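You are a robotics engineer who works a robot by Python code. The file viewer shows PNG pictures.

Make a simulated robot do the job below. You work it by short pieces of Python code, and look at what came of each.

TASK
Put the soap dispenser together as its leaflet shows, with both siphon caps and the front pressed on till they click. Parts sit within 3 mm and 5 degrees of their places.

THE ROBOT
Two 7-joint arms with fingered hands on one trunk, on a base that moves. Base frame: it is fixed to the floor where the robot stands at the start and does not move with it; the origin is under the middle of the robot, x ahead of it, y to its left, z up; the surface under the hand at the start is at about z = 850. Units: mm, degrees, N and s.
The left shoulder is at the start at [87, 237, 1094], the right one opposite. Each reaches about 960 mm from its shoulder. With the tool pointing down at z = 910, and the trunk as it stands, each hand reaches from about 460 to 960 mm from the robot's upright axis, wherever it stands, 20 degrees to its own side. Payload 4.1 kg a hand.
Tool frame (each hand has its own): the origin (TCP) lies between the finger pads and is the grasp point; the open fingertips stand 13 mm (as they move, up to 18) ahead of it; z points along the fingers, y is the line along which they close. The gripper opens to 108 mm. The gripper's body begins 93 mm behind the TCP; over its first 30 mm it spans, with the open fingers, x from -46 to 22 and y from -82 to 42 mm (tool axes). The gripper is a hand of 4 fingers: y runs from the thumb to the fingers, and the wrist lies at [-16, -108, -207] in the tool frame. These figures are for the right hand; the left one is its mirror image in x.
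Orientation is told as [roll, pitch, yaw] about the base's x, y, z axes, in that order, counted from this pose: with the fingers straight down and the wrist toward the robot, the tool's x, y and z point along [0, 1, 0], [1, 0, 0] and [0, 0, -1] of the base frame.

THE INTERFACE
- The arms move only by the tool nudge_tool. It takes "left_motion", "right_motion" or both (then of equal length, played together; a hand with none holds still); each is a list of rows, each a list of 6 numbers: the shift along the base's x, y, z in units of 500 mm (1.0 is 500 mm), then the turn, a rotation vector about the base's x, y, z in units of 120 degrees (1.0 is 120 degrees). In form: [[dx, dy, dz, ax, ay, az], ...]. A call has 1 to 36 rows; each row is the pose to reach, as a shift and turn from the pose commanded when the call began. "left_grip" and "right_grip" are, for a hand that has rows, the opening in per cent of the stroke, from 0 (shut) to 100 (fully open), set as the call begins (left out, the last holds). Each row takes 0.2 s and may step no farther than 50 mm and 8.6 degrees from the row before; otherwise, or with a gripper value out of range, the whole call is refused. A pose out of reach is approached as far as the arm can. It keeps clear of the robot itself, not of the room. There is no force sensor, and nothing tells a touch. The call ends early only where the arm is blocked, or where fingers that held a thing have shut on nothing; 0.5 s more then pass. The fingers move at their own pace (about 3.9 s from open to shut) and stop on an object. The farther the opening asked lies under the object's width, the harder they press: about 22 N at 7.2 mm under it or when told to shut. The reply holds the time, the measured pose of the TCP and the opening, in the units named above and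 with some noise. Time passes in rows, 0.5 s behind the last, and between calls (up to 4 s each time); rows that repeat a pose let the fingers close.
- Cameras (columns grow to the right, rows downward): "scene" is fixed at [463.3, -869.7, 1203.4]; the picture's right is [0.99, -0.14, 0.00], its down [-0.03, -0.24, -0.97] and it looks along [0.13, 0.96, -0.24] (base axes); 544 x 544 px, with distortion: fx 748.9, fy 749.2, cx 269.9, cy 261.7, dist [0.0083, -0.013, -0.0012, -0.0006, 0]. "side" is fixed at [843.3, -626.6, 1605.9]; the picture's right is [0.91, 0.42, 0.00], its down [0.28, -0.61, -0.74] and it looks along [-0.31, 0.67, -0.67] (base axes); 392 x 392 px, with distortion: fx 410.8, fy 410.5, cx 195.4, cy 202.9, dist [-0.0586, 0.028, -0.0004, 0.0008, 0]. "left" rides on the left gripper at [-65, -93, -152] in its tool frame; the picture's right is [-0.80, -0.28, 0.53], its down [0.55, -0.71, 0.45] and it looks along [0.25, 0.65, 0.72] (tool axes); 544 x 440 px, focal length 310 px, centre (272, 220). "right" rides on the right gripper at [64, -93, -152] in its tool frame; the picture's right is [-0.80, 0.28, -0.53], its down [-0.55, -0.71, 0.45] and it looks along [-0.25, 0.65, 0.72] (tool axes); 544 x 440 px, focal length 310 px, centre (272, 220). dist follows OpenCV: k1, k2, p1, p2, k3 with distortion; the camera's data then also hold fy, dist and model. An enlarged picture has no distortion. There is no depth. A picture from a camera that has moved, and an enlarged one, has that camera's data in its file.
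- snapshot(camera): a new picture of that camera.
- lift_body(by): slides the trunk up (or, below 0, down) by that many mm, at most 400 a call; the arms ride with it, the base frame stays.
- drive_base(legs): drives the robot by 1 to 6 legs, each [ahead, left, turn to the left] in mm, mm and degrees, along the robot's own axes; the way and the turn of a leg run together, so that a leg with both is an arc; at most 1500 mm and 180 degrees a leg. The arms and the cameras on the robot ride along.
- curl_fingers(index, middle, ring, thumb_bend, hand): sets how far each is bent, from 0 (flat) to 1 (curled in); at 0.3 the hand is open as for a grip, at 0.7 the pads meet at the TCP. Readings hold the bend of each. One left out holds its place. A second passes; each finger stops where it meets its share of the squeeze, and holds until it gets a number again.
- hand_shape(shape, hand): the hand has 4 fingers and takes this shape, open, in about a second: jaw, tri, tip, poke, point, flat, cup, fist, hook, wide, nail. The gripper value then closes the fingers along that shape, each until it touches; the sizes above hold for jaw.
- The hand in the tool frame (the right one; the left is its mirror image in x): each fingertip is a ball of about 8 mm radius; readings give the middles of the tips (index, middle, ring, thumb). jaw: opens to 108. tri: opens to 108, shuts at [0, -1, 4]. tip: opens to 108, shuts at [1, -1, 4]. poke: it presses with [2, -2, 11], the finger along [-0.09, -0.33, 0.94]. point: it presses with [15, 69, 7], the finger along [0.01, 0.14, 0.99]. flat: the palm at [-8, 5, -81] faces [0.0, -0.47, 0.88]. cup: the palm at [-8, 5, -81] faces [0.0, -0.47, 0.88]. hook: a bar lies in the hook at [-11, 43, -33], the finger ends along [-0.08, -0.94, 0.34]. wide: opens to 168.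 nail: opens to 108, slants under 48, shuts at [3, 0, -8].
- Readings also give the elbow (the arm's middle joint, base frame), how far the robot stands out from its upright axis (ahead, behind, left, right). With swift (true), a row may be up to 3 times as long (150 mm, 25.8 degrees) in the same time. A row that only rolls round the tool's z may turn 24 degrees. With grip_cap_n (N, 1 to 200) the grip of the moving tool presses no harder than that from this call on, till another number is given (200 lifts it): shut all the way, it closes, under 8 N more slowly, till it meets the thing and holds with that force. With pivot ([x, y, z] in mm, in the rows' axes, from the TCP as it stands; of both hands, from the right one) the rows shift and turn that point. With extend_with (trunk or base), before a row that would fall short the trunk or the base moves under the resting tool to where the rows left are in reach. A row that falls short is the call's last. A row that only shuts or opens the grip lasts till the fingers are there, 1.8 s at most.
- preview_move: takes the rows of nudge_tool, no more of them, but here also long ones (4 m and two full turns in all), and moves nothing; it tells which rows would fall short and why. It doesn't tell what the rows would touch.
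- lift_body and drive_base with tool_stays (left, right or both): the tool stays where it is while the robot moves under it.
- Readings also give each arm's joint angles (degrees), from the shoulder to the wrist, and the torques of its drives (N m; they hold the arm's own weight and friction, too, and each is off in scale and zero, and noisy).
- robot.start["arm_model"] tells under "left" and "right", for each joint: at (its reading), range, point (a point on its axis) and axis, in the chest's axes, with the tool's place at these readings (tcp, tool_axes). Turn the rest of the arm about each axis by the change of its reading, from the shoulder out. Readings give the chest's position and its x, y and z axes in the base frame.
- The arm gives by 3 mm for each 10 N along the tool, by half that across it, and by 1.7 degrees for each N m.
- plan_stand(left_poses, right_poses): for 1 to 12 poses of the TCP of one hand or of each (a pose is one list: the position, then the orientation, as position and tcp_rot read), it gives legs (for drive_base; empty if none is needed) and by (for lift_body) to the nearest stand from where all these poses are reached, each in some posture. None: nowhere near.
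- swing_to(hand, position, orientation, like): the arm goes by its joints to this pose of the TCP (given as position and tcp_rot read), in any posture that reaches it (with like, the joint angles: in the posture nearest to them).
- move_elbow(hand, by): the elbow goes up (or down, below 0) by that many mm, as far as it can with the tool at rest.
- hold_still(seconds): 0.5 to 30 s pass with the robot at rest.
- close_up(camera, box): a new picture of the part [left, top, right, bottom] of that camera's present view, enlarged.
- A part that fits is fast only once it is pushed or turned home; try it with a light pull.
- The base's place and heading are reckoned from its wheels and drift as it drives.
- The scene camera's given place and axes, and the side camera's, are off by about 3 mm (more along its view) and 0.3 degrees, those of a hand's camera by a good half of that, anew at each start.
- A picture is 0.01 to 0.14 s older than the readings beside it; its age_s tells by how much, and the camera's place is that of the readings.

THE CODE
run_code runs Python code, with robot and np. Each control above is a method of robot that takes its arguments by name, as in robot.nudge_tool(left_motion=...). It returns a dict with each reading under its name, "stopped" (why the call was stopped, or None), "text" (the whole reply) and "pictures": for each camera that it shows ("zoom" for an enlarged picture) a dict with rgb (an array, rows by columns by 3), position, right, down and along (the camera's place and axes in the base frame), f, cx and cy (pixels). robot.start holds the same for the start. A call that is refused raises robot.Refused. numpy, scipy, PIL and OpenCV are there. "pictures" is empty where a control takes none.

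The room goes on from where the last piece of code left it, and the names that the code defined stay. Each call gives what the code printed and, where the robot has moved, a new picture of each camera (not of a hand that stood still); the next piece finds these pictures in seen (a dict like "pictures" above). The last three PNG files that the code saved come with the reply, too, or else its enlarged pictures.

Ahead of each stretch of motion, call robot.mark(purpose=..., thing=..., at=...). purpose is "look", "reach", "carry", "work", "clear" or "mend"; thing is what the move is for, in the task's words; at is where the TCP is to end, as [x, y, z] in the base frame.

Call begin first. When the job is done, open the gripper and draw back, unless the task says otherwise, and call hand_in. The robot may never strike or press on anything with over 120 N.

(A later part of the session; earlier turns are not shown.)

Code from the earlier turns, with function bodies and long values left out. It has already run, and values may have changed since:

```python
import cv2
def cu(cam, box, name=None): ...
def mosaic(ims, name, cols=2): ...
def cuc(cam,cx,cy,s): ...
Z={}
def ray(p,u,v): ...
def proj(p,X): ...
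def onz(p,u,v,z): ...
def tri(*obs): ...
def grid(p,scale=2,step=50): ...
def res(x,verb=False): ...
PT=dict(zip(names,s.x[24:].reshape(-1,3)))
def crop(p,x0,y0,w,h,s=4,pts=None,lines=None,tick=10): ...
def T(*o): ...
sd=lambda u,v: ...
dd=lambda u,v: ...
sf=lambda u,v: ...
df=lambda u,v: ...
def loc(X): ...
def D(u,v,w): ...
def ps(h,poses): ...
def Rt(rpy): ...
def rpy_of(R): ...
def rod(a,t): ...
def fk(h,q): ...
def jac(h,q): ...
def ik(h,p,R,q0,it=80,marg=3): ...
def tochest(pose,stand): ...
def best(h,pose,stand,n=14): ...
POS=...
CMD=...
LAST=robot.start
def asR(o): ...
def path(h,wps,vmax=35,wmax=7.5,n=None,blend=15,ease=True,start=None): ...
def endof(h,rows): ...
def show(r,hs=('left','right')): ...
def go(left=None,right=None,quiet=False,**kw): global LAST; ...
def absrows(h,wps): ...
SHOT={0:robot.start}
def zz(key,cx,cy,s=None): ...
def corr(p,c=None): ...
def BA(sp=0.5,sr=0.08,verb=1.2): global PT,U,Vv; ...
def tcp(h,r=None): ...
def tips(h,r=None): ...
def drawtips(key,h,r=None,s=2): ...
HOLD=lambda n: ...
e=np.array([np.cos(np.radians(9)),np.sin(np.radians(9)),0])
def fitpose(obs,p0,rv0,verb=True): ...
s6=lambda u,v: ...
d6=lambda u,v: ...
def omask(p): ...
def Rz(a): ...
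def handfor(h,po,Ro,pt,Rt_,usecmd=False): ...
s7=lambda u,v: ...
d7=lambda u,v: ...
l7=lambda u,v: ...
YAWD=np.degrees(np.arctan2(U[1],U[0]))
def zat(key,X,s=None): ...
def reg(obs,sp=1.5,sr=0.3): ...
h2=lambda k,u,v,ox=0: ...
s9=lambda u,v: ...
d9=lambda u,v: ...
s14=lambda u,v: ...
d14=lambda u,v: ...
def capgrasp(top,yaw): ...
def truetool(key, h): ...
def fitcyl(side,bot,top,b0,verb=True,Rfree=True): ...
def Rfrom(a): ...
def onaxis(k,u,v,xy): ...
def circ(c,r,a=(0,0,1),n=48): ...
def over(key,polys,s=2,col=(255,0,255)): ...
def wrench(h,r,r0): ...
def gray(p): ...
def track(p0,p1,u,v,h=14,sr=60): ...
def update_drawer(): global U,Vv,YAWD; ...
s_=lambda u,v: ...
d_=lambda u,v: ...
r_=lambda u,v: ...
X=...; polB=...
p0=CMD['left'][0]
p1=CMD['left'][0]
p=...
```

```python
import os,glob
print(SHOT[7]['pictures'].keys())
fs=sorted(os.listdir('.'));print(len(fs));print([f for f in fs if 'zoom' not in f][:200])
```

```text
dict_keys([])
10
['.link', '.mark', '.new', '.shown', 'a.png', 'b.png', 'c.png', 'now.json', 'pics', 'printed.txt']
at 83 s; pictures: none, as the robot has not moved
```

```python
def camat(h,k):
    p=dict(robot.start['pictures'][h]);t0,Ra=tcp(h,robot.start);t1,Rb=tcp(h,SHOT[k]);dR=Rb@Ra.T
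    p['position']=t1+dR@(p['position']-t0)
    for a in ['right','down','along']:p[a]=dR@p[a]
    p['cam']=h;p['shot']=k;return p
Z['lfull7']=camat('left',7);Z['lfull1']=camat('left',1);Z['rfull1']=camat('right',1)
gb=T(('lfull7',408,132),('d_base',40,251));print(gb)
zb=gb[0][2]
for q in [(362,176),(395,127),(412,120)]: print('l7',onz(corr(Z['lfull7']),*q,zb))
for q in [(455,193),(480,135),(543,108)]: print('l1',onz(corr(Z['lfull1']),*q,zb))
for q in [(0,285),(120,340),(143,333),(0,175),(275,90),(198,62),(160,68)]: print('side',onz(corr(Z['d_base']),*q,zb))
p=Z['rfull1']
print('edge',onz(corr(p),0,222,851),onz(corr(p),428,375,851))
for z in [200,300,400,500,600]: print('shelf',z,onz(corr(p),0,300,z)@e,onz(corr(p),215,372,z)@e,'low',onz(corr(p),0,330,z)@e,onz(corr(p),215,390,z)@e, 'scene',onz(corr(Z['s_leg']),205,267,z)@e,onz(corr(Z['s_leg']),245,543,z)@e)
fp=[701,335,915,0,0,9];fq=[*D(64.7,244,10),0,0,YAWD+90];fq2=[*D(64.7,244,85),0,0,YAWD+90]
for stand in [(0,0,0,0),(0,0,15,0),(0,0,30,0),(0,0,40,0),(40,0,20,0),(40,0,30,0),(40,0,30,100),(60,0,10,0),(0,0,40,100)]:
    print(stand)
    for k,p in dict(fp=fp,fq=fq,fq2=fq2,cp=POS['c_pick'],cq=POS['c_pl']).items():
        b=best('right',p,stand,20);print('  ',k,None if b is None else (round(b[0]),b[1].round(),b[2].round()))
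```

```text
Traceback (most recent call last):
  File "code65", line 8, in <module>
    gb=T(('lfull7',408,132),('d_base',40,251));print(gb)
  File "code8", line 2, in T
    def T(*o): return tri(*[(corr(Z[k]),u,v) for k,u,v in o])
                             ~~~~^^^^^^
  File "code14", line 12, in corr
    if c is None: c=COR[p['cam']]+SCOR.get((p['cam'],p.get('shot',0)),0)
                        ~^^^^^^^
KeyError: 'cam'
at 83 s; pictures: none, as the robot has not moved
```

```python
Z['d_base']['cam']='side';Z['s_leg']['cam']='scene'
gb=T(('lfull7',408,132),('d_base',40,251));print(gb)
zb=gb[0][2]
for q in [(362,176),(395,127),(412,120)]: print('l7',onz(corr(Z['lfull7']),*q,zb))
for q in [(455,193),(480,135),(543,108)]: print('l1',onz(corr(Z['lfull1']),*q,zb))
for q in [(0,285),(120,340),(143,333),(0,175),(275,90),(198,62),(160,68)]: print('side',onz(corr(Z['d_base']),*q,zb))
p=Z['rfull1']
print('edge',onz(corr(p),0,222,851),onz(corr(p),428,375,851))
for z in [200,300,400,500,600]: print('shelf',z,onz(corr(p),0,300,z)@e,onz(corr(p),215,372,z)@e,'low',onz(corr(p),0,330,z)@e,onz(corr(p),215,390,z)@e, 'scene',onz(corr(Z['s_leg']),205,267,z)@e,onz(corr(Z['s_leg']),245,543,z)@e)
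fp=[701,335,915,0,0,9];fq=[*D(64.7,244,10),0,0,YAWD+90];fq2=[*D(64.7,244,85),0,0,YAWD+90]
for stand in [(0,0,0,0),(0,0,15,0),(0,0,30,0),(0,0,40,0),(40,0,20,0),(40,0,30,0),(40,0,30,100),(60,0,10,0),(0,0,40,100)]:
    print(stand)
    for k,p in dict(fp=fp,fq=fq,fq2=fq2,cp=POS['c_pick'],cq=POS['c_pl']).items():
        b=best('right',p,stand,20);print('  ',k,None if b is None else (round(b[0]),b[1].round(),b[2].round()))
```

```text
(array([ -79.82, -196.1 ,  262.89]), [0.14, 0.14])
l7 [ 115.18 -249.64  262.89]
l7 [ -90.43 -252.99  262.89]
l7 [-126.71 -210.55  262.89]
l1 [ 245.39 -120.64  262.89]
l1 [ 106.68 -260.7   262.89]
l1 [ -44.92 -247.55  262.89]
side [ -94.21 -268.14  262.89]
side [ 135.53 -258.43  262.89]
side [ 159.9  -235.1   262.89]
side [-247.77 -113.62  262.89]
side [ 81.73 251.15 262.89]
side [-93.1  247.13 262.89]
side [-150.58  203.16  262.89]
edge [ 420.04 -172.24  851.  ] [ 538.45 -843.74  851.  ]
shelf 200 448.80811389137057 425.46835536631994 low 383.42861434381734 376.44971343370935 scene 415.00952716816494 409.29331026421727
shelf 300 428.47784722888997 407.39130267762715 low 369.41006688021747 363.10490717593467 scene 405.7298598882516 400.5832856797865
shelf 400 408.14758056640943 389.3142499889344 low 355.39151941661754 349.7601009181598 scene 396.45019260833817 391.8732610953559
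shelf 500 387.8173139039288 371.23719730024163 low 341.3729719530176 336.41529466038514 scene 387.1705253284249 383.1632365109252
shelf 600 367.4870472414482 353.16014461154884 low 327.35442448941774 323.07048840261035 scene 377.8908580485116 374.45321192649453
(0, 0, 0, 0)
   fp None
   fq None
   fq2 None
   cp (35, array([  96.,   16.,  -77.,   85., -121.,   80.,  -98.]), array([ 467., -185.,   57.]))
   cq (22, array([ 56.,  67., -45., 122.,  71., -68.,  29.]), array([ 315., -541.,  -32.]))
(0, 0, 15, 0)
   fp (34, array([ 99.,  11., -89.,  64.,  66., -71.,  86.]), array([ 460., -146.,   61.]))
   fq (14, array([ 79.,  69., -94.,  44., -38., 101.,  55.]), array([ 341., -521.,   51.]))
   fq2 (13, array([  99.,   69., -129.,   45.,  -18.,  102.,   50.]), array([ 343., -499.,  130.]))
   cp (30, array([ 121.,   28., -117.,   97., -100.,   53.,  -75.]), array([ 417., -219.,  224.]))
   cq (17, array([-46., 124.,  33., 127.,  77., -27.,  41.]), array([ 161., -562.,  181.]))
(0, 0, 30, 0)
   fp (46, array([ 101.,   33.,  -96.,   62., -103.,   69., -103.]), array([ 457., -281.,  116.]))
   fq (19, array([  86.,   95.,  -98.,   72.,  145.,  -92., -109.]), array([ 198., -589.,  116.]))
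   fq2 (12, array([  83.,   95., -102.,   55.,  -34.,  103.,   57.]), array([ 194., -592.,  110.]))
   cp (33, array([ 109.,   51., -107.,  111., -111.,   70.,  -71.]), array([ 406., -379.,  182.]))
   cq (10, array([ 10., 137., -52., 133.,  27.,   0.,  86.]), array([  58., -521.,  263.]))
(0, 0, 40, 0)
   fp (27, array([ 111.,   47., -120.,   98.,   73.,  -60.,  111.]), array([ 416., -357.,  181.]))
   fq (22, array([ 55., 108., -92.,  63., -27.,  93.,  47.]), array([ 103., -608.,  108.]))
   fq2 (14, array([131.,  73., 133.,  70.,  26.,  96.,  11.]), array([ 244., -509.,  242.]))
   cp (16, array([  71.,   64.,  -61.,  120., -124.,   99.,  -83.]), array([ 357., -509.,   22.]))
   cq (8, array([ 59., 139., -94., 121., -55.,  22., 157.]), array([ -70., -536.,  196.]))
(40, 0, 20, 0)
   fp (42, array([ 105.,   19.,  -95.,   57., -101.,   68., -104.]), array([ 457., -182.,  114.]))
   fq (22, array([ 77.,  85., -97.,  64., -36.,  93.,  59.]), array([ 253., -576.,   80.]))
   fq2 (18, array([  97.,   86., -116.,   63.,  -30.,   97.,   58.]), array([ 252., -563.,  133.]))
   cp (16, array([ 127.,   31., -130.,  128.,   59.,  -53.,  143.]), array([ 395., -232.,  258.]))
   cq (17, array([ 125.,   14.,  130.,  120.,  -77.,  -79., -123.]), array([ 410., -170.,  227.]))
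(40, 0, 30, 0)
   fp (35, array([ 96.,  35., -92.,  93.,  63., -80., 104.]), array([ 459., -308.,   87.]))
   fq (21, array([  73.,  102.,  -82.,   85.,  143.,  -89., -103.]), array([ 151., -602.,  112.]))
   fq2 (19, array([-46., 128.,   4.,  65., -10.,  93.,  45.]), array([ 172., -557.,  183.]))
   cp (24, array([ 124.,   41., -123.,  115., -106.,   59.,  -58.]), array([ 392., -303.,  250.]))
   cq (9, array([ 20., 138., -63., 133., -12.,   4., 121.]), array([  27., -520.,  261.]))
(40, 0, 30, 100)
   fp (35, array([ 82.,  31., -88.,  90.,  50., -80., 104.]), array([ 463., -309.,   -8.]))
   fq (29, array([  30.,   94.,  -41.,   84.,  133.,  -86., -103.]), array([ 152., -615.,   33.]))
   fq2 (24, array([  38.,   99.,  -43.,   85.,  138.,  -91., -100.]), array([ 144., -612.,   71.]))
   cp (18, array([  69.,   45.,  -70.,  116., -137.,   97.,  -79.]), array([ 418., -418.,  -50.]))
   cq (19, array([  3., 125., -53., 125., -45.,  -5., 150.]), array([  80., -568.,  200.]))
(60, 0, 10, 0)
   fp (29, array([102.,   6., -90.,  71.,  67., -74.,  93.]), array([ 448., -111.,   74.]))
   fq (21, array([ 80.,  72., -92.,  60., -39.,  94.,  62.]), array([ 329., -530.,   64.]))
   fq2 (19, array([ 95.,  74., -89.,  74., 144., -96., -97.]), array([ 320., -518.,  134.]))
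   cp (43, array([ 114.,   25., -100.,  101., -107.,   68.,  -73.]), array([ 438., -208.,  182.]))
   cq (9, array([-48., 125.,  37., 135.,  68., -28.,  50.]), array([ 168., -559.,  182.]))
(0, 0, 40, 100)
   fp (31, array([  73.,   43.,  -64.,   76., -133.,   83., -102.]), array([ 431., -400.,  -29.]))
   fq (32, array([  58.,  102., -110.,   63.,  -19.,   83.,   38.]), array([ 132., -612.,   81.]))
   fq2 (21, array([  3., 103., -35.,  60., -32.,  94.,  50.]), array([  95., -617.,   72.]))
   cp (21, array([  63.,   60.,  -66.,  119., -136.,   94.,  -79.]), array([ 357., -504.,  -36.]))
   cq (16, array([  54.,  130., -110.,  128.,  -12.,   -4.,  107.]), array([ -21., -568.,  175.]))
at 83 s; pictures: none, as the robot has not moved
```

```python
CC=(PT['C1']+PT['C2']+PT['C3']+PT['C4'])/4
cx_=(PT['C2']-PT['C1']+PT['C3']-PT['C4'])/2;cy_=(PT['C1']-PT['C4']+PT['C2']-PT['C3'])/2
CW,CL=np.linalg.norm(cx_)/2,np.linalg.norm(cy_)/2;CYAW=np.degrees(np.arctan2(-cy_[0],cy_[1]));print(CC,CW,CL,CYAW)
def ortho(p,c,R,w,h,s=4):
    uu,vv=np.meshgrid(np.arange(int(w*s))/s-w/2,h/2-np.arange(int(h*s))/s)
    X=c+uu.reshape(-1,1)*R[:,0]+vv.reshape(-1,1)*R[:,1];q=proj(corr(p),X).astype(np.float32).reshape(*uu.shape,2)
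    return cv2.remap(p['rgb'],q[...,0],q[...,1],cv2.INTER_CUBIC)
o1=ortho(Z['d_cover'],CC,Rz(CYAW+90),250,80);o2=o1[::-1,::-1]
mosaic([o1,o2],'a',1)
mosaic([crop(Z['s_cover'],220,330,310,130,4)],'b',1)
hp=[T(('s_cover',258,225),('d_cover',170,177))[0],T(('s_cover',311,222),('d_cover',197,181))[0],T(('s_cover',212,171),('d_cover',196,116))[0],T(('s_cover',260,168),('d_cover',220,120))[0]]
print((np.array(hp)-CC)@Rz(CYAW))
for q in [(262,447),(272,447),(487,422),(499,421)]: print((onz(corr(Z['s_cover']),*q,854.6)-CC)@Rz(CYAW))
p0=CMD['left'][0];g=CC+[0,0,15.5];pl=D(33,119.4,18.5)
wl=[(p0+[0,0,80],None),(g+[0,0,70],[0,0,CYAW]),(g,None),(g+[0,0,85],None),(pl+[0,0,50],[0,0,YAWD]),(pl,None)]
print(robot.preview_move(left_motion=absrows('left',wl))['text'])
```

```text
[572.31 176.37 864.95] 32.18958105208537 114.67826615855309 8.693144098353363
[[ -6.9  -22.81  17.42]
 [  6.57 -22.4   17.26]
 [ -5.83  26.49  16.94]
 [  6.65  26.03  17.16]]
[ -27.68 -106.11  -10.35]
[ -25.44 -106.77  -10.35]
[  27.98 -104.65  -10.35]
[  30.93 -104.79  -10.35]
every row is in reach
left fingertips at the last pose, as now bent (base frame): [[635.0, -216.0, 915.0], [625.0, -201.0, 916.0], [599.0, -198.0, 991.0], [607.0, -225.0, 917.0]]
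at 83 s; pictures: scene, side, a.png, b.png
```

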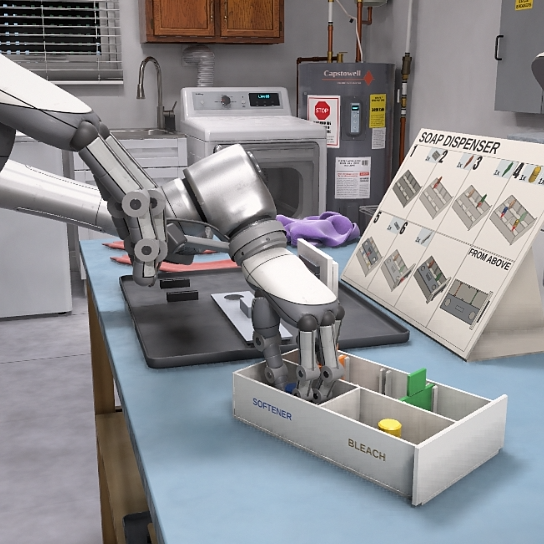

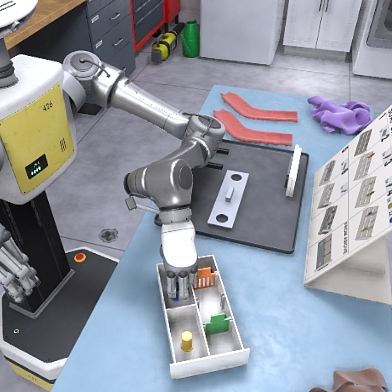

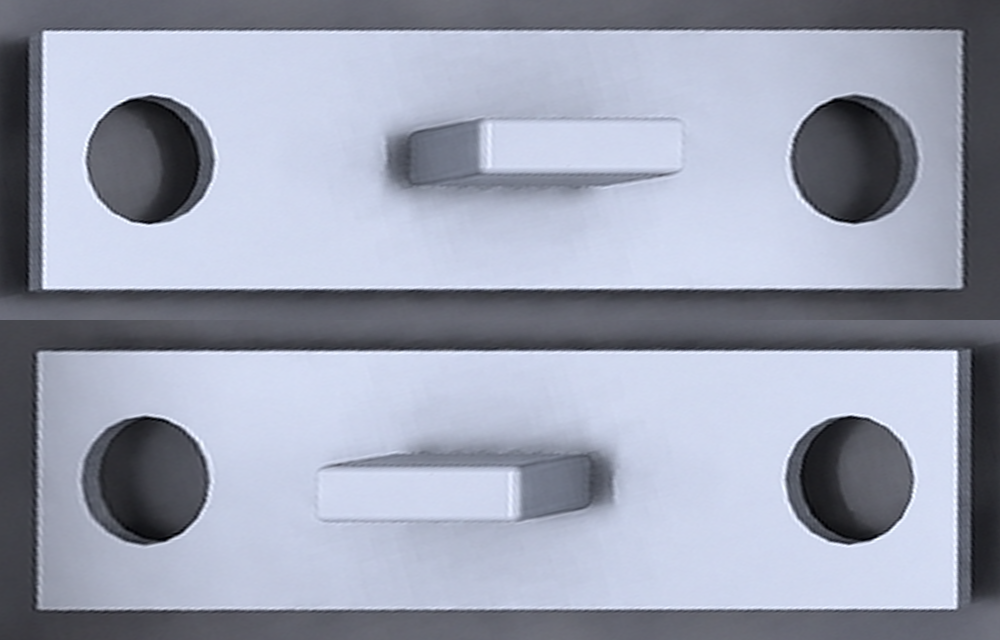

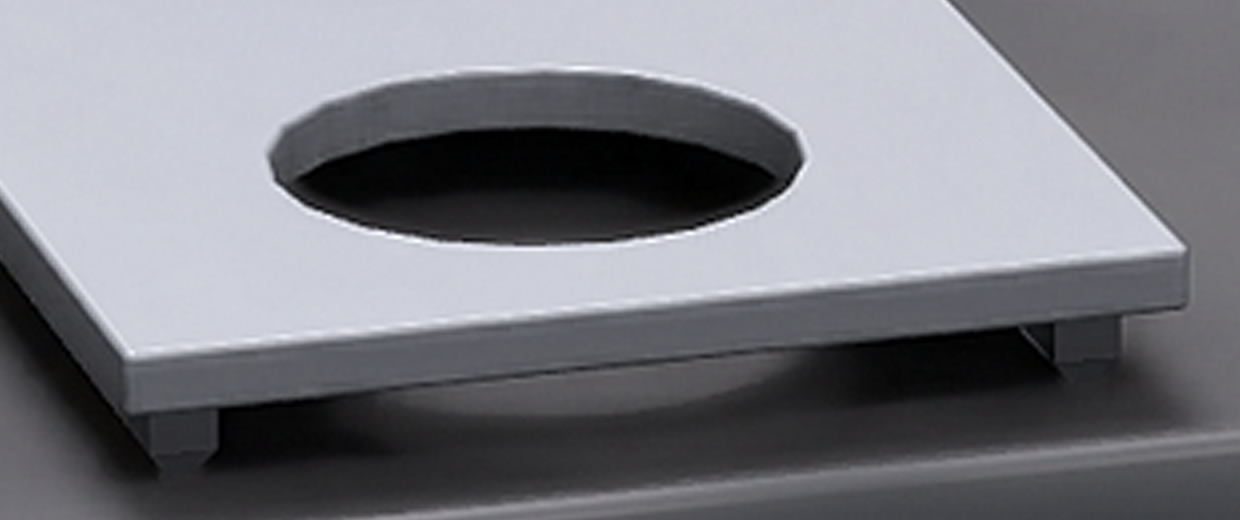

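```python
p0=CMD['left'][0]
robot.mark(purpose='clear',thing='blue siphon cap',at=[float(x) for x in p0])
r=go(HOLD(1),left_grip=25,quiet=True)
g=CC+[0.3,2.5,16.5]
robot.mark(purpose='reach',thing='cover',at=[float(x) for x in g])
rows=path('left',[(p0+[0,0,80],None),(g+[0,0,60],[0,0,CYAW]),(g,None)],vmax=40,blend=14)
print((np.array(rows)[:,:3]*500+CMD['left'][0]).round())
r=go(rows)
SH=34;SHOT[34]=LAST
X=CC+[0,0,10]
zat('s34a',X,92);zat('d34a',X);zat('l34a',X,150);zat('d34b',PT['pegB'])
mosaic([Z['s34a'],Z['d34a'],Z['l34a'],Z['d34b']],'b',2)
update_drawer()
```

```text
[[ 585. -167.  900.]
 [ 585. -167.  927.]
 [ 585. -163.  959.]
 [ 584. -134.  964.]
 [ 583.  -97.  962.]
 [ 581.  -60.  959.]
 [ 580.  -23.  956.]
 [ 579.   14.  954.]
 [ 577.   51.  951.]
 [ 576.   88.  948.]
 [ 575.  125.  945.]
 [ 573.  161.  942.]
 [ 573.  178.  921.]
 [ 573.  179.  894.]
 [ 573.  179.  881.]]
t 88.3 stopped None base [-0.5, 2.0, -0.1] chest [1.7, -1.1, 1085.8]
left [572.8, 179.8, 881.6] [-0.1, 0.2, 8.5] cmd [572.61 178.87 881.45] [0.   0.   8.69] open 24.8 tri
   tips [[-8.7, 21.2, 5.2], [9.7, 22.2, 5.4], [27.0, -8.4, -59.6], [1.5, -21.8, 3.0]] bend [0.59, 0.59, 0.95, 0.61]
   q [55.8, 56.4, -55.6, 135.7, 42.3, -99.6, 88.7] tau [19.37, 6.69, 9.98, 1.31, -1.3, 0.01, -0.11] elbow [357.5, 497.0, 1008.6]
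A s_d1 [11.57  0.16] 0.99; A d_d1 [4.19 2.48] 0.99; B s_d2 [10.87  0.21] 0.99; B d_d1 [4.55 2.64] 0.96; Ab s_d1 [10.58  0.31] 0.99; FLb s_d3 [13.47  1.17] 0.99; FLb d_d3 [3.99 3.54] 0.96; FRb s_d4 [12.87  0.71] 0.99; FRb d_d4 [4.14 4.23] 0.99; FLt s_d3 [13.53  1.18] 1.0; FLt d_d3 [4.1  4.05] 0.99; FRt s_d4 [12.89  1.08] 1.0; FRt d_d4 [4.9  4.25] 0.98; 
drawer [ 522.44 -141.35   37.16] shift [ 1.95 -0.38 -0.06] rms 0.22040369553227246 13
at 88 s; pictures: scene, left, side, b.png
```

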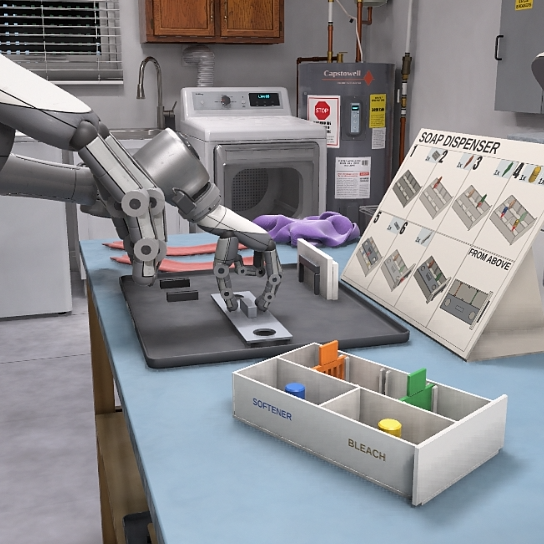

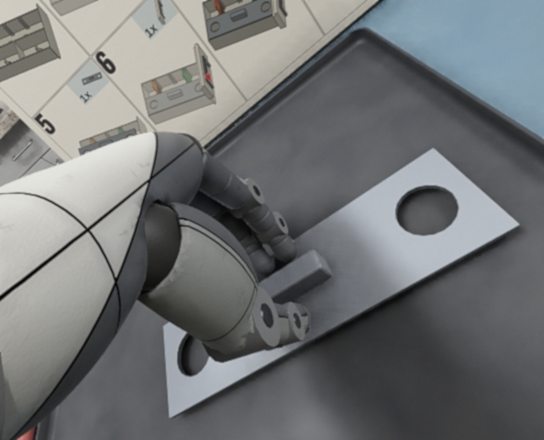

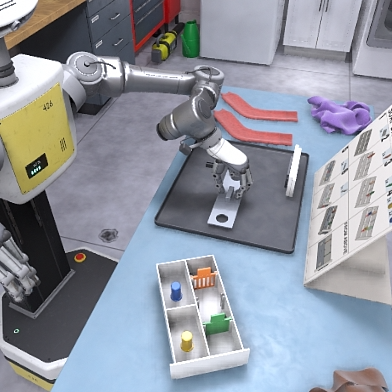

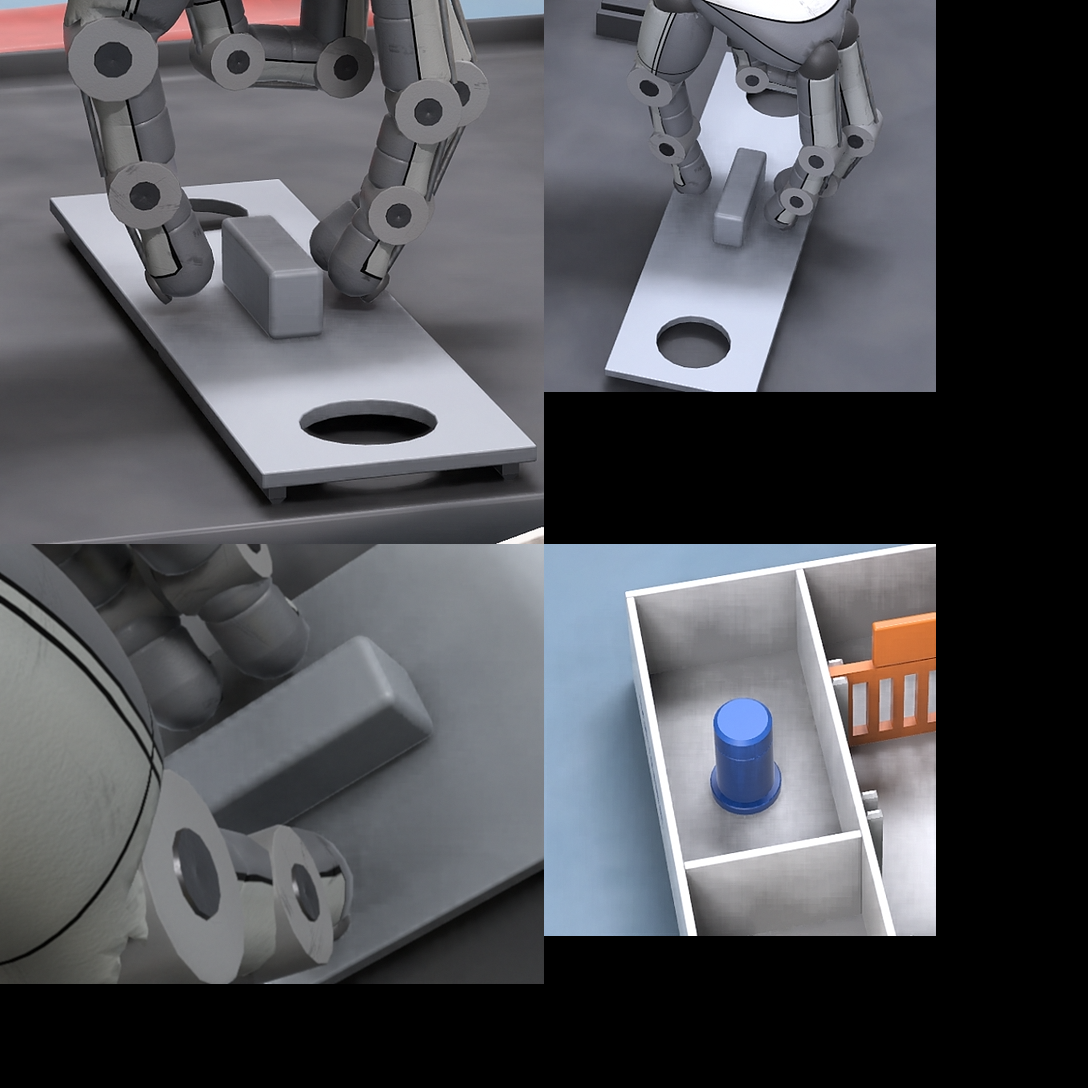

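```python
p0=CMD['left'][0]
r=go(path('left',[(p0+[0,0,-1.8],None)],n=1),left_grip=20,grip_cap_n=7.5,quiet=True)
r=go(HOLD(1),left_grip=0,grip_cap_n=7.5)
pl=D(33,118.8,18.5)
robot.mark(purpose='carry',thing='cover',at=[float(x) for x in pl])
r=go(path('left',[(p0+[0,0,45],None)],vmax=15))
SH=35;SHOT[35]=LAST
X=CC+[0,0,47]
zat('s35a',X,100);zat('d35a',X,75)
ims=[zat('l35'+n,PT[n]+[0,0,47]) for n in ['C1','C2','C3','C4']]
mosaic([grid(Z['s35a']),grid(Z['d35a'],3)[:,200:1000]],'a',2);mosaic(ims,'b',2)
```

```text
t 90.3 stopped None base [-0.5, 2.0, -0.1] chest [1.6, -1.1, 1085.8]
left [572.5, 179.6, 880.3] [-0.1, 0.1, 8.5] cmd [572.61 178.87 879.65] [0.   0.   8.69] open 8.1 tri
   tips [[-10.2, 12.0, 5.1], [10.2, 13.0, 3.1], [26.3, -7.1, -64.9], [0.1, -13.5, 2.5]] bend [0.66, 0.66, 0.98, 0.67]
   q [55.8, 56.3, -55.7, 135.6, 42.1, -99.6, 88.7] tau [19.0, 6.79, 9.86, 1.37, -1.14, 0.14, -0.17] elbow [359.3, 498.8, 1006.3]
t 92.0 stopped None base [-0.5, 2.0, -0.1] chest [1.8, -1.1, 1085.8]
left [572.5, 178.3, 926.3] [0.0, 0.2, 8.5] cmd [572.61 178.87 926.45] [0.   0.   8.69] open 9.0 tri
   tips [[-10.2, 12.0, 5.1], [10.3, 12.0, 3.5], [26.8, -5.3, -71.2], [0.1, -14.4, 2.6]] bend [0.66, 0.67, 1.0, 0.66]
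   q [60.1, 57.0, -51.4, 136.5, 49.3, -103.0, 88.5] tau [19.83, 7.44, 10.36, 0.62, -1.4, 0.2, -0.15] elbow [368.3, 494.6, 1033.8]
at 92 s; pictures: scene, left, side, b.png
```

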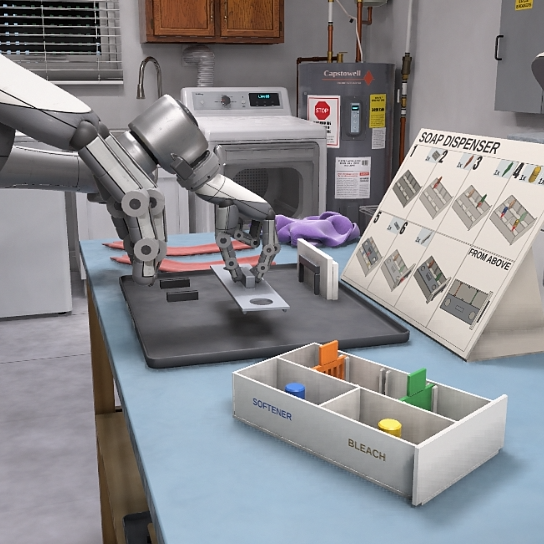

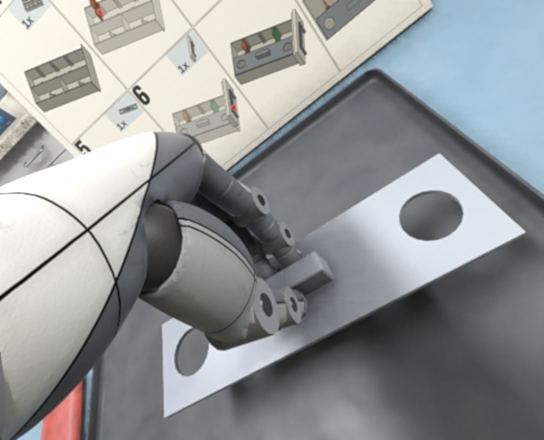

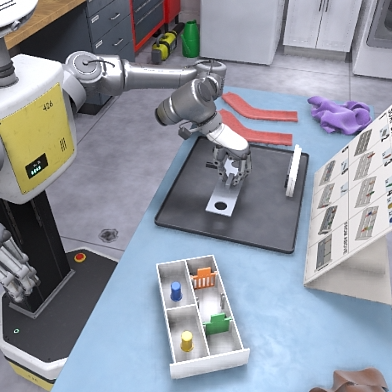

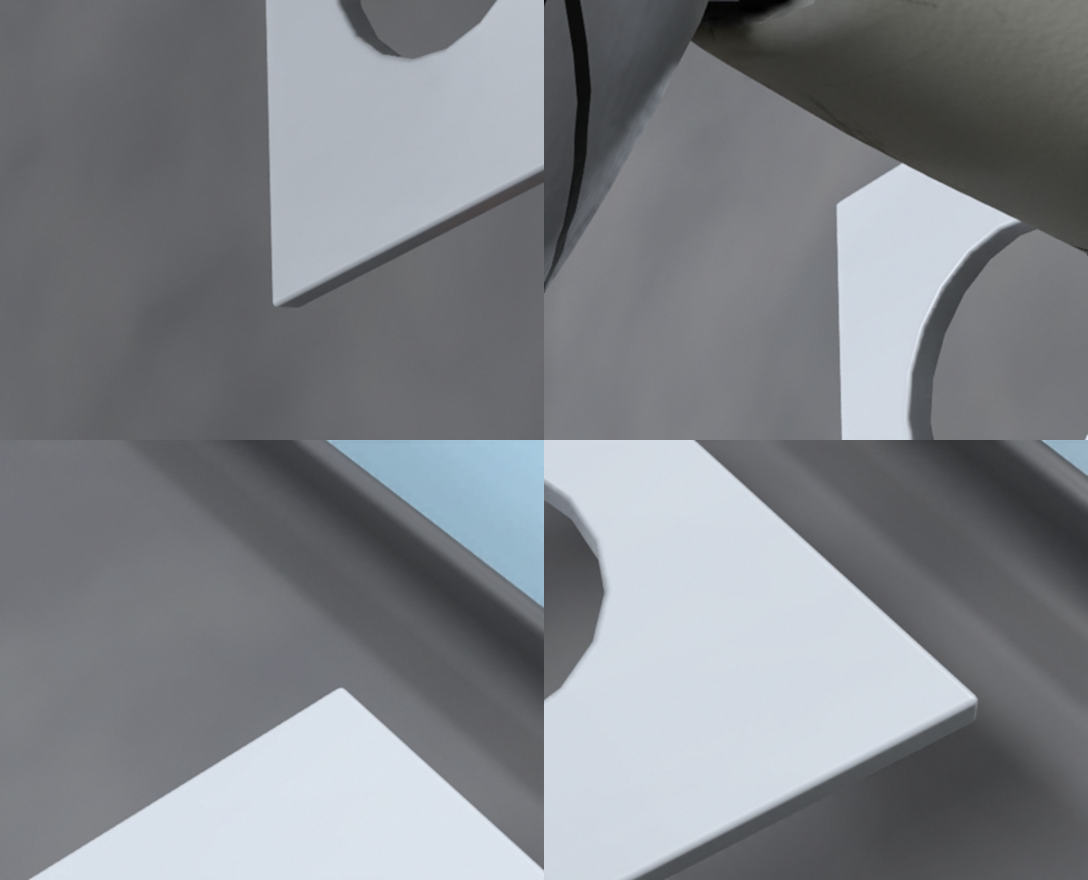

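```python
CM={'C1':(-CW,CL,0),'C2':(CW,CL,0),'C3':(CW,-CL,0),'C4':(-CW,-CL,0)}
po,Ro=fitpose([(CM['C1'],'l35C1',273,305),(CM['C2'],'l35C2',292,205),(CM['C3'],'l35C3',342,247),(CM['C4'],'l35C4',434,259)],CC+[0,0,47],[0,0,8])
pt,Rn=handfor('left',po,Ro,D(32,115.5,20),Rz(YAWD));print(pt,rpy_of(Rn))
p0=CMD['left'][0]
rows=path('left',[(p0+[0,-25,45],None),(pt+[-3,12,35],Rn),(pt,Rn)],vmax=35,blend=14);print(len(rows))
print(robot.preview_move(left_motion=rows)['text'])
print((np.array(rows)[:,:3]*500+p0).round())
```

```text
pose [570.49 173.03 911.1    0.93   1.6    7.45] res [-0.1  0.5  0.2 -0.6  0.1 -0.1 -0.2  0. ]
[ 616.35 -208.55  938.03] [-0.97 -1.58 38.44]
15
every row is in reach
left fingertips at the last pose, as now bent (base frame): [[632.0, -209.0, 932.0], [619.0, -193.0, 933.0], [593.0, -191.0, 1007.0], [605.0, -217.0, 933.0]]
[[ 573.  173.  937.]
 [ 573.  161.  957.]
 [ 575.  136.  971.]
 [ 579.  103.  972.]
 [ 582.   69.  972.]
 [ 586.   36.  972.]
 [ 590.    2.  972.]
 [ 594.  -31.  972.]
 [ 598.  -64.  972.]
 [ 602.  -98.  973.]
 [ 606. -131.  973.]
 [ 610. -164.  973.]
 [ 613. -194.  967.]
 [ 615. -205.  949.]
 [ 616. -209.  938.]]
at 92 s; pictures: scene, side
```

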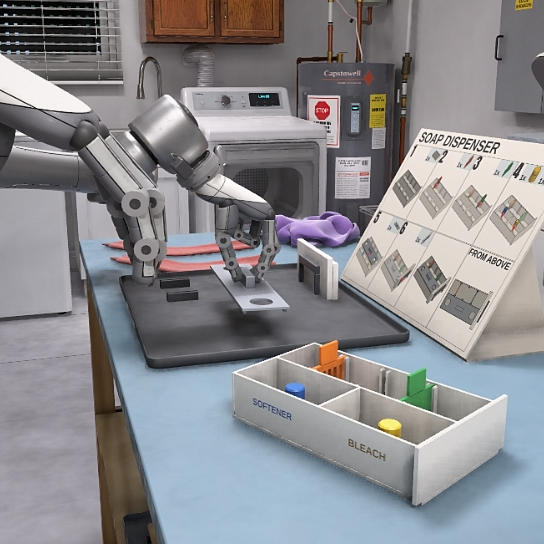

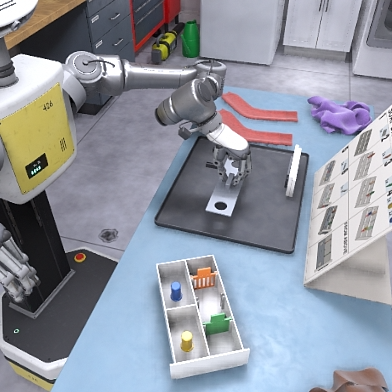

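View /workdir/runs/start0/a.png

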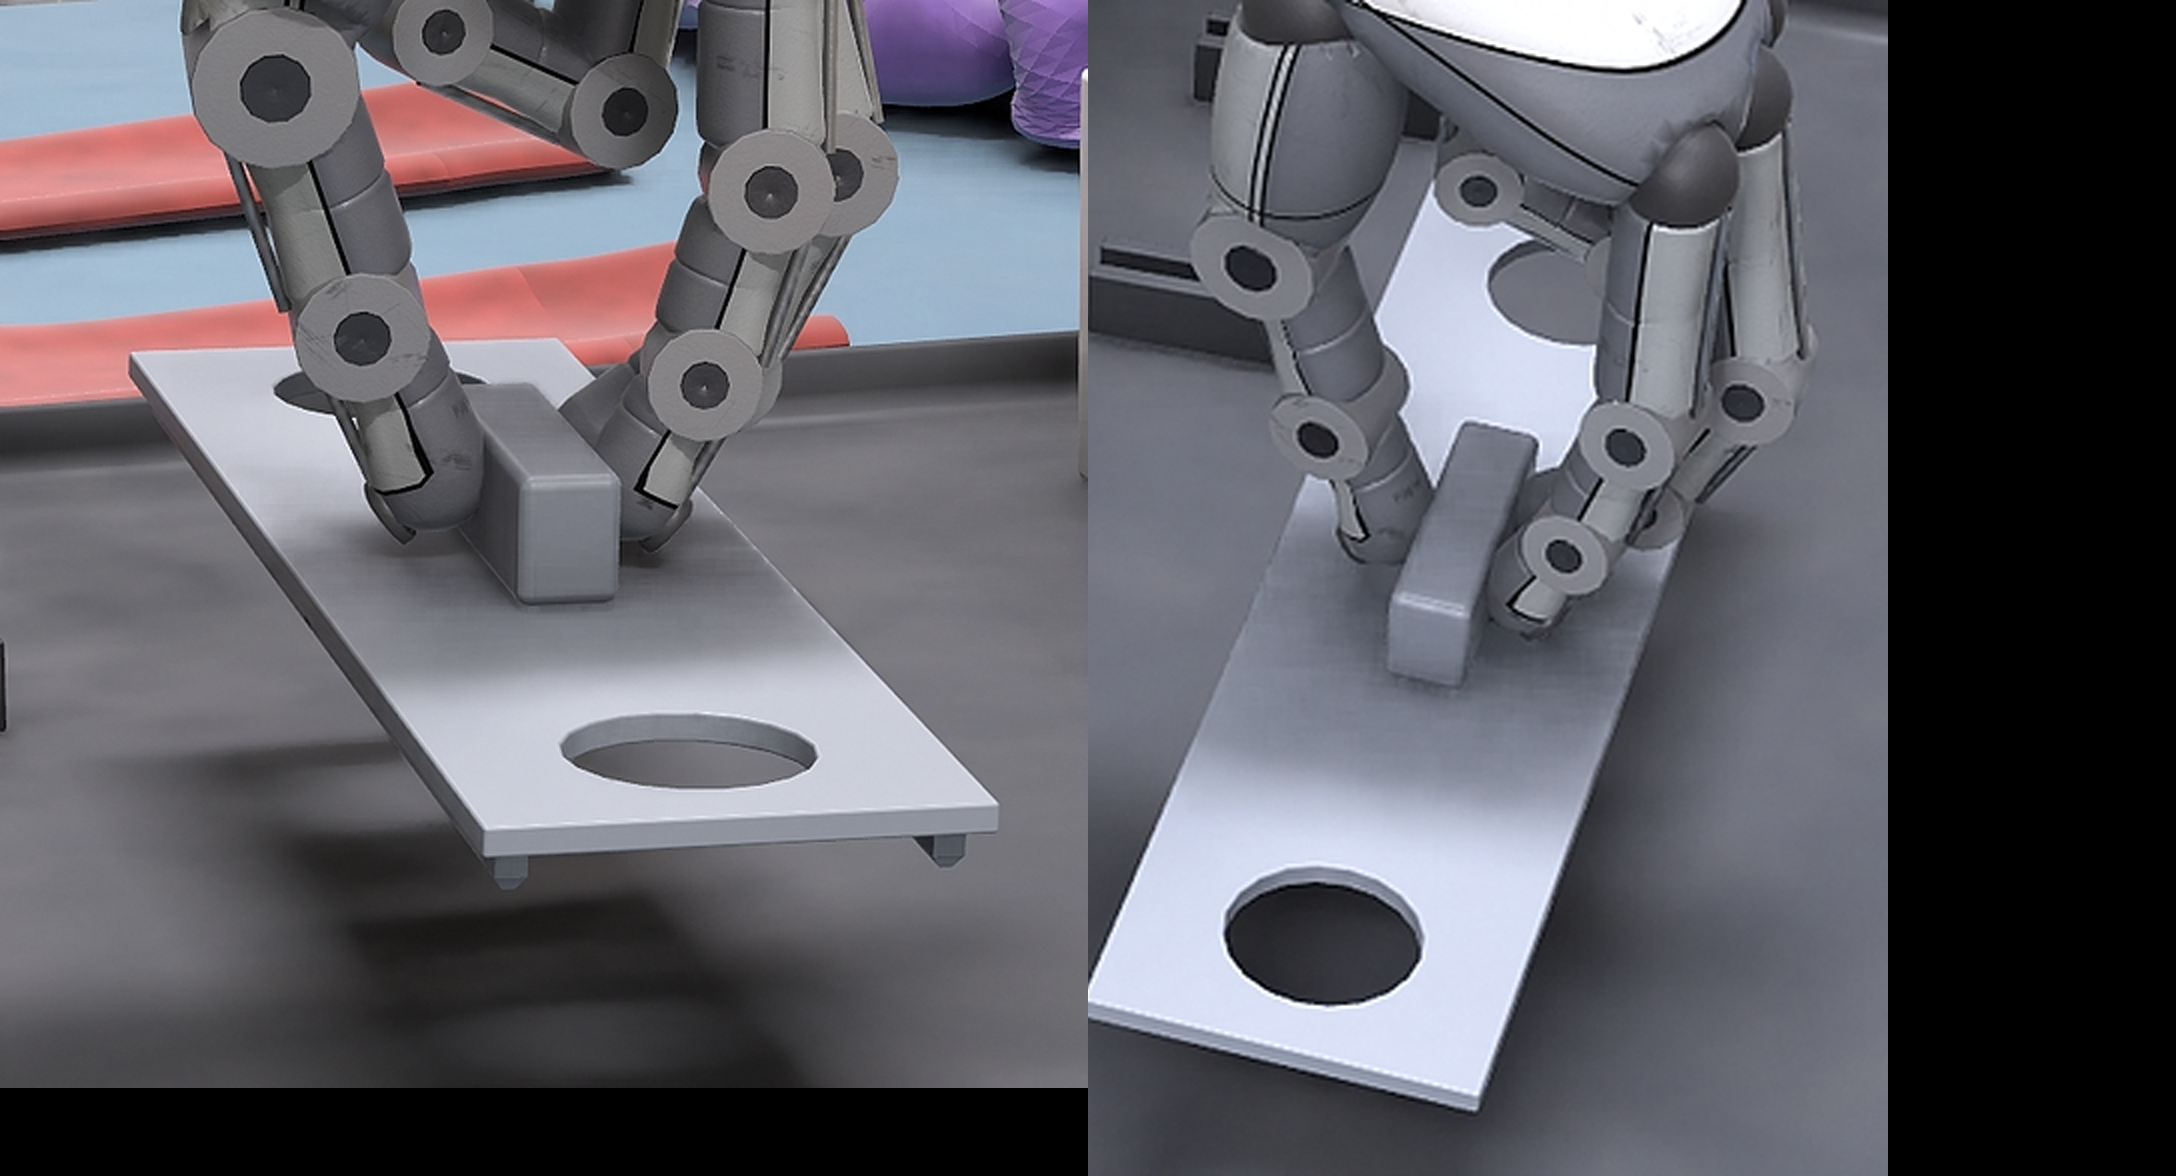

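```python
r=go(rows)
SH=36;SHOT[36]=LAST
def coverpics(tag,w):
    zat('s%sa'%tag,D(30,15,w-8),90);zat('s%sb'%tag,D(30,225,w-8),90);zat('d%sa'%tag,D(33,15,w));zat('d%sb'%tag,D(33,225,w))
    mosaic([Z['s%sa'%tag],Z['s%sb'%tag],Z['d%sa'%tag],Z['d%sb'%tag]],'a',2)
    zat('l%sa'%tag,D(5,225,w-8),130);zat('l%sb'%tag,D(60,225,w-8),130);zat('l%sc'%tag,D(5,10,w-8),130);zat('s%sc'%tag,D(5,119,w-8),90)
    mosaic([Z['l%sa'%tag],Z['l%sb'%tag],Z['l%sc'%tag],Z['s%sc'%tag]],'b',2)
coverpics('36',20)
```

```text
t 95.5 stopped None base [-0.5, 2.0, -0.1] chest [2.3, -2.4, 1086.4]
left [614.5, -207.4, 937.0] [-0.8, -1.7, 38.5] cmd [ 616.35 -208.55  938.03] [-0.97 -1.58 38.44] open 9.4 tri
   tips [[-8.9, 11.6, 3.5], [9.1, 11.7, 3.9], [26.8, -5.3, -71.2], [0.1, -14.4, 2.6]] bend [0.67, 0.67, 1.0, 0.66]
   q [109.6, 1.9, -88.2, 75.3, 79.0, -99.4, 131.9] tau [22.75, 10.91, 8.81, -2.88, -1.51, -0.45, -0.1] elbow [428.7, 68.7, 1192.4]
at 95 s; pictures: scene, left, side, a.png, b.png
```

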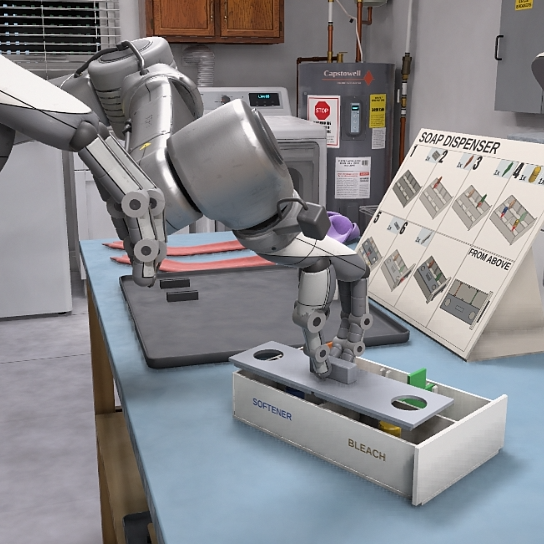

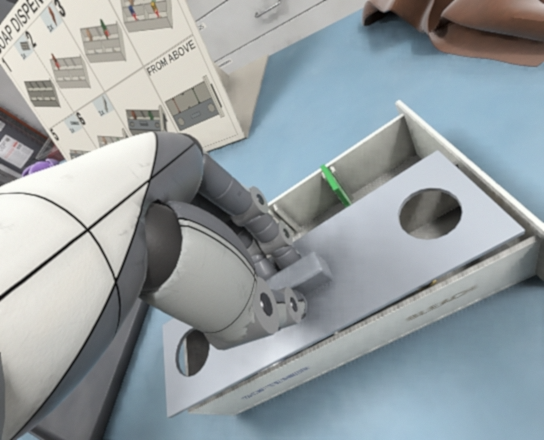

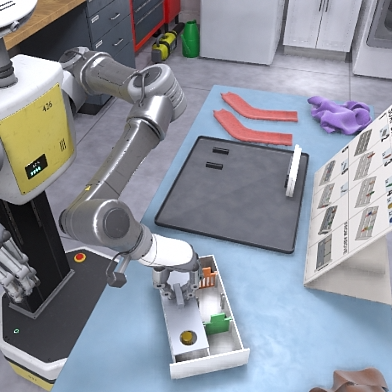

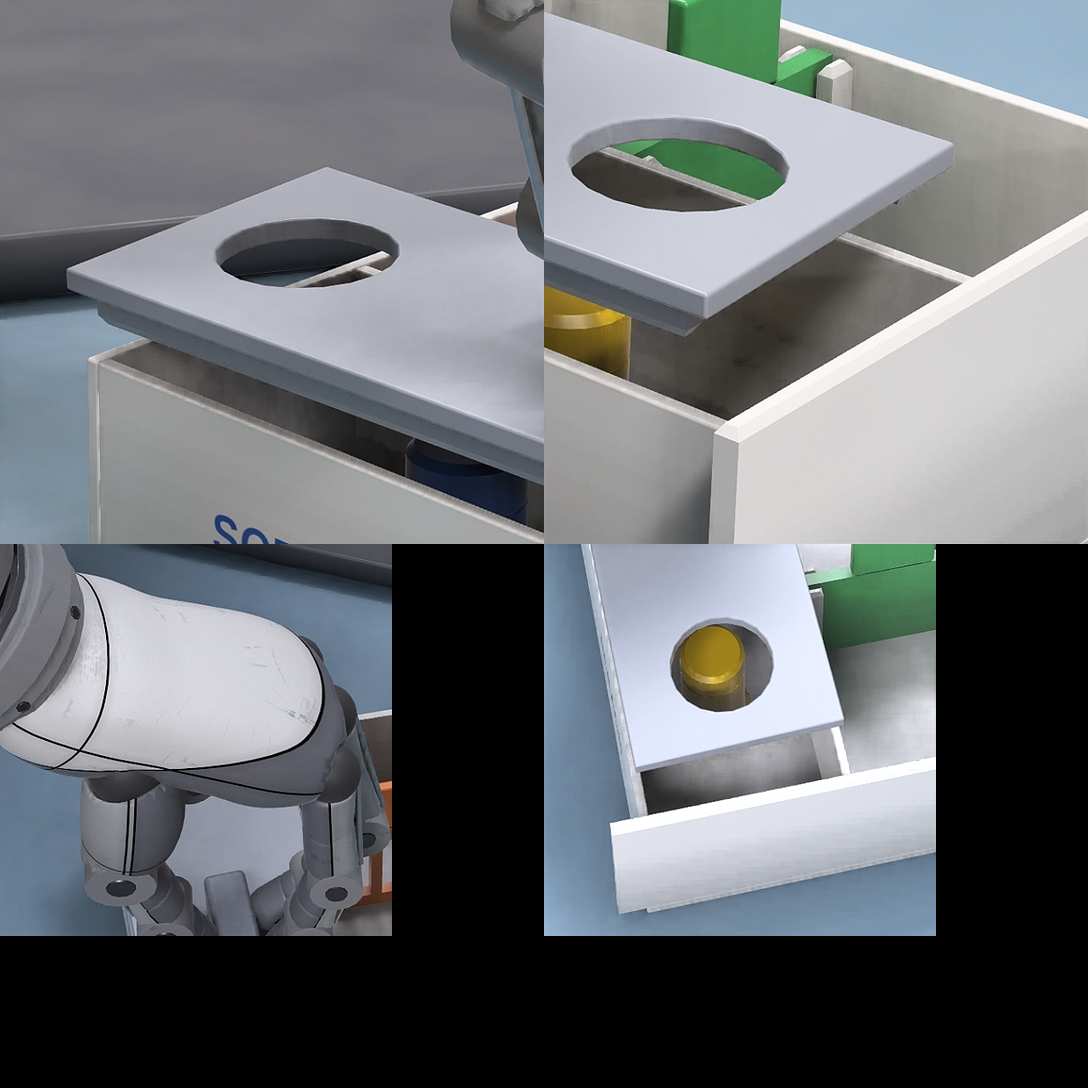

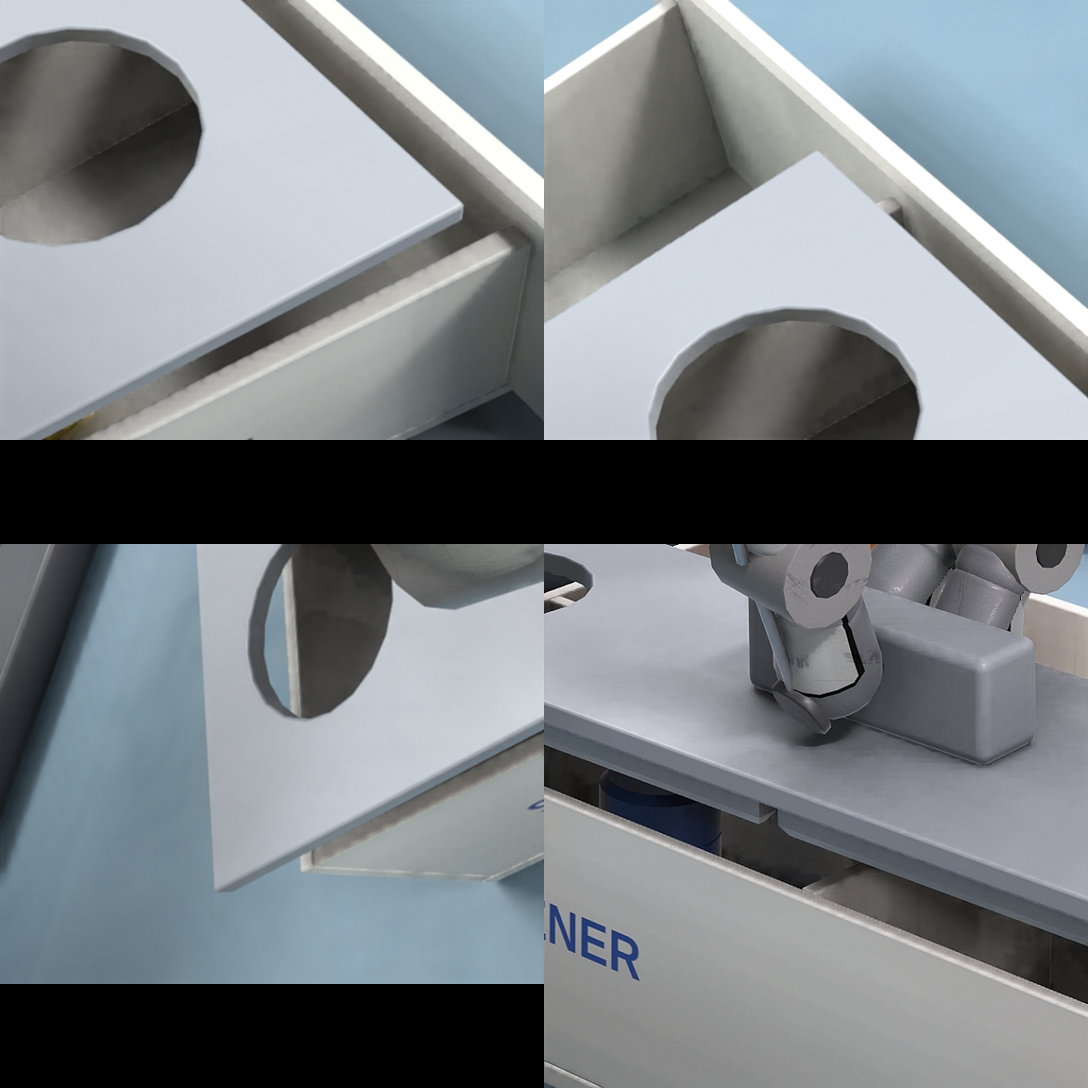

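```python
obs=[(CM['C1'],'s36a',66,268),(CM['C2'],'s36a',327,167),(CM['C3'],'s36b',409,141),(CM['C4'],'s36b',161,297),(CM['C4'],'d36b',91,223),(CM['C3'],'d36b',299,175)]
po,Ro=fitpose(obs,D(33,116,20),[0,0,37])
print(loc(po),[loc(po+Ro@CM[c]) for c in CM])
fitpose([(CM['C4'],'l36a',463,205),(CM['C3'],'l36b',274,150),(CM['C1'],'l36c',215,346)],po,[0,0,37])
def onplane(k,u,v,p,n):
    o,d=ray(corr(Z[k]),u,v);return o+d*((p-o)@n)/(d@n)
for k,q in [('s36c',(216,272)),('s36c',(235,279)),('s36a',(98,312)),('s36b',(142,325))]:
    print('lip',(onplane(k,*q,po+Ro@[-29.5,0,0],Ro[:,0])-po)@Ro)
polys=[np.array([D(0,v,0),D(64,v,0)]) for v in (118.2,120.6)]+[np.array([D(u,0,0),D(u,234,0)]) for u in (0,3,63.2,66.2)]
k='d34b'
mosaic([crop(Z['s36c'],180,230,150,140,6),over(k,polys,4)[800:1500,400:1500]],'a',2)
```

```text
pose [ 614.54 -211.36  921.7    -0.65   -2.1    37.77] res [ 0.1  1.1 -0.2 -1.2  1.   1.4  0.4 -0.5 -0.9 -1.4 -0.7 -1.4]
[ 31.11 111.44  18.86] [array([-2.22, -2.89, 16.37]), array([62.12, -3.57, 18.73]), array([ 64.43, 225.76,  21.35]), array([  0.1 , 226.44,  18.99])]
pose [ 616.86 -214.44  920.48   -0.41   -2.22   37.89] res [ 0.  0.  0.  0.  0. -0.]
lip [-29.5    1.76  -7.61]
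lip [-29.5  -2.2  -7.6]
lip [-29.5  109.98  -7.57]
lip [ -29.5  -109.76   -7.08]
at 95 s; pictures: none, as the robot has not moved
```

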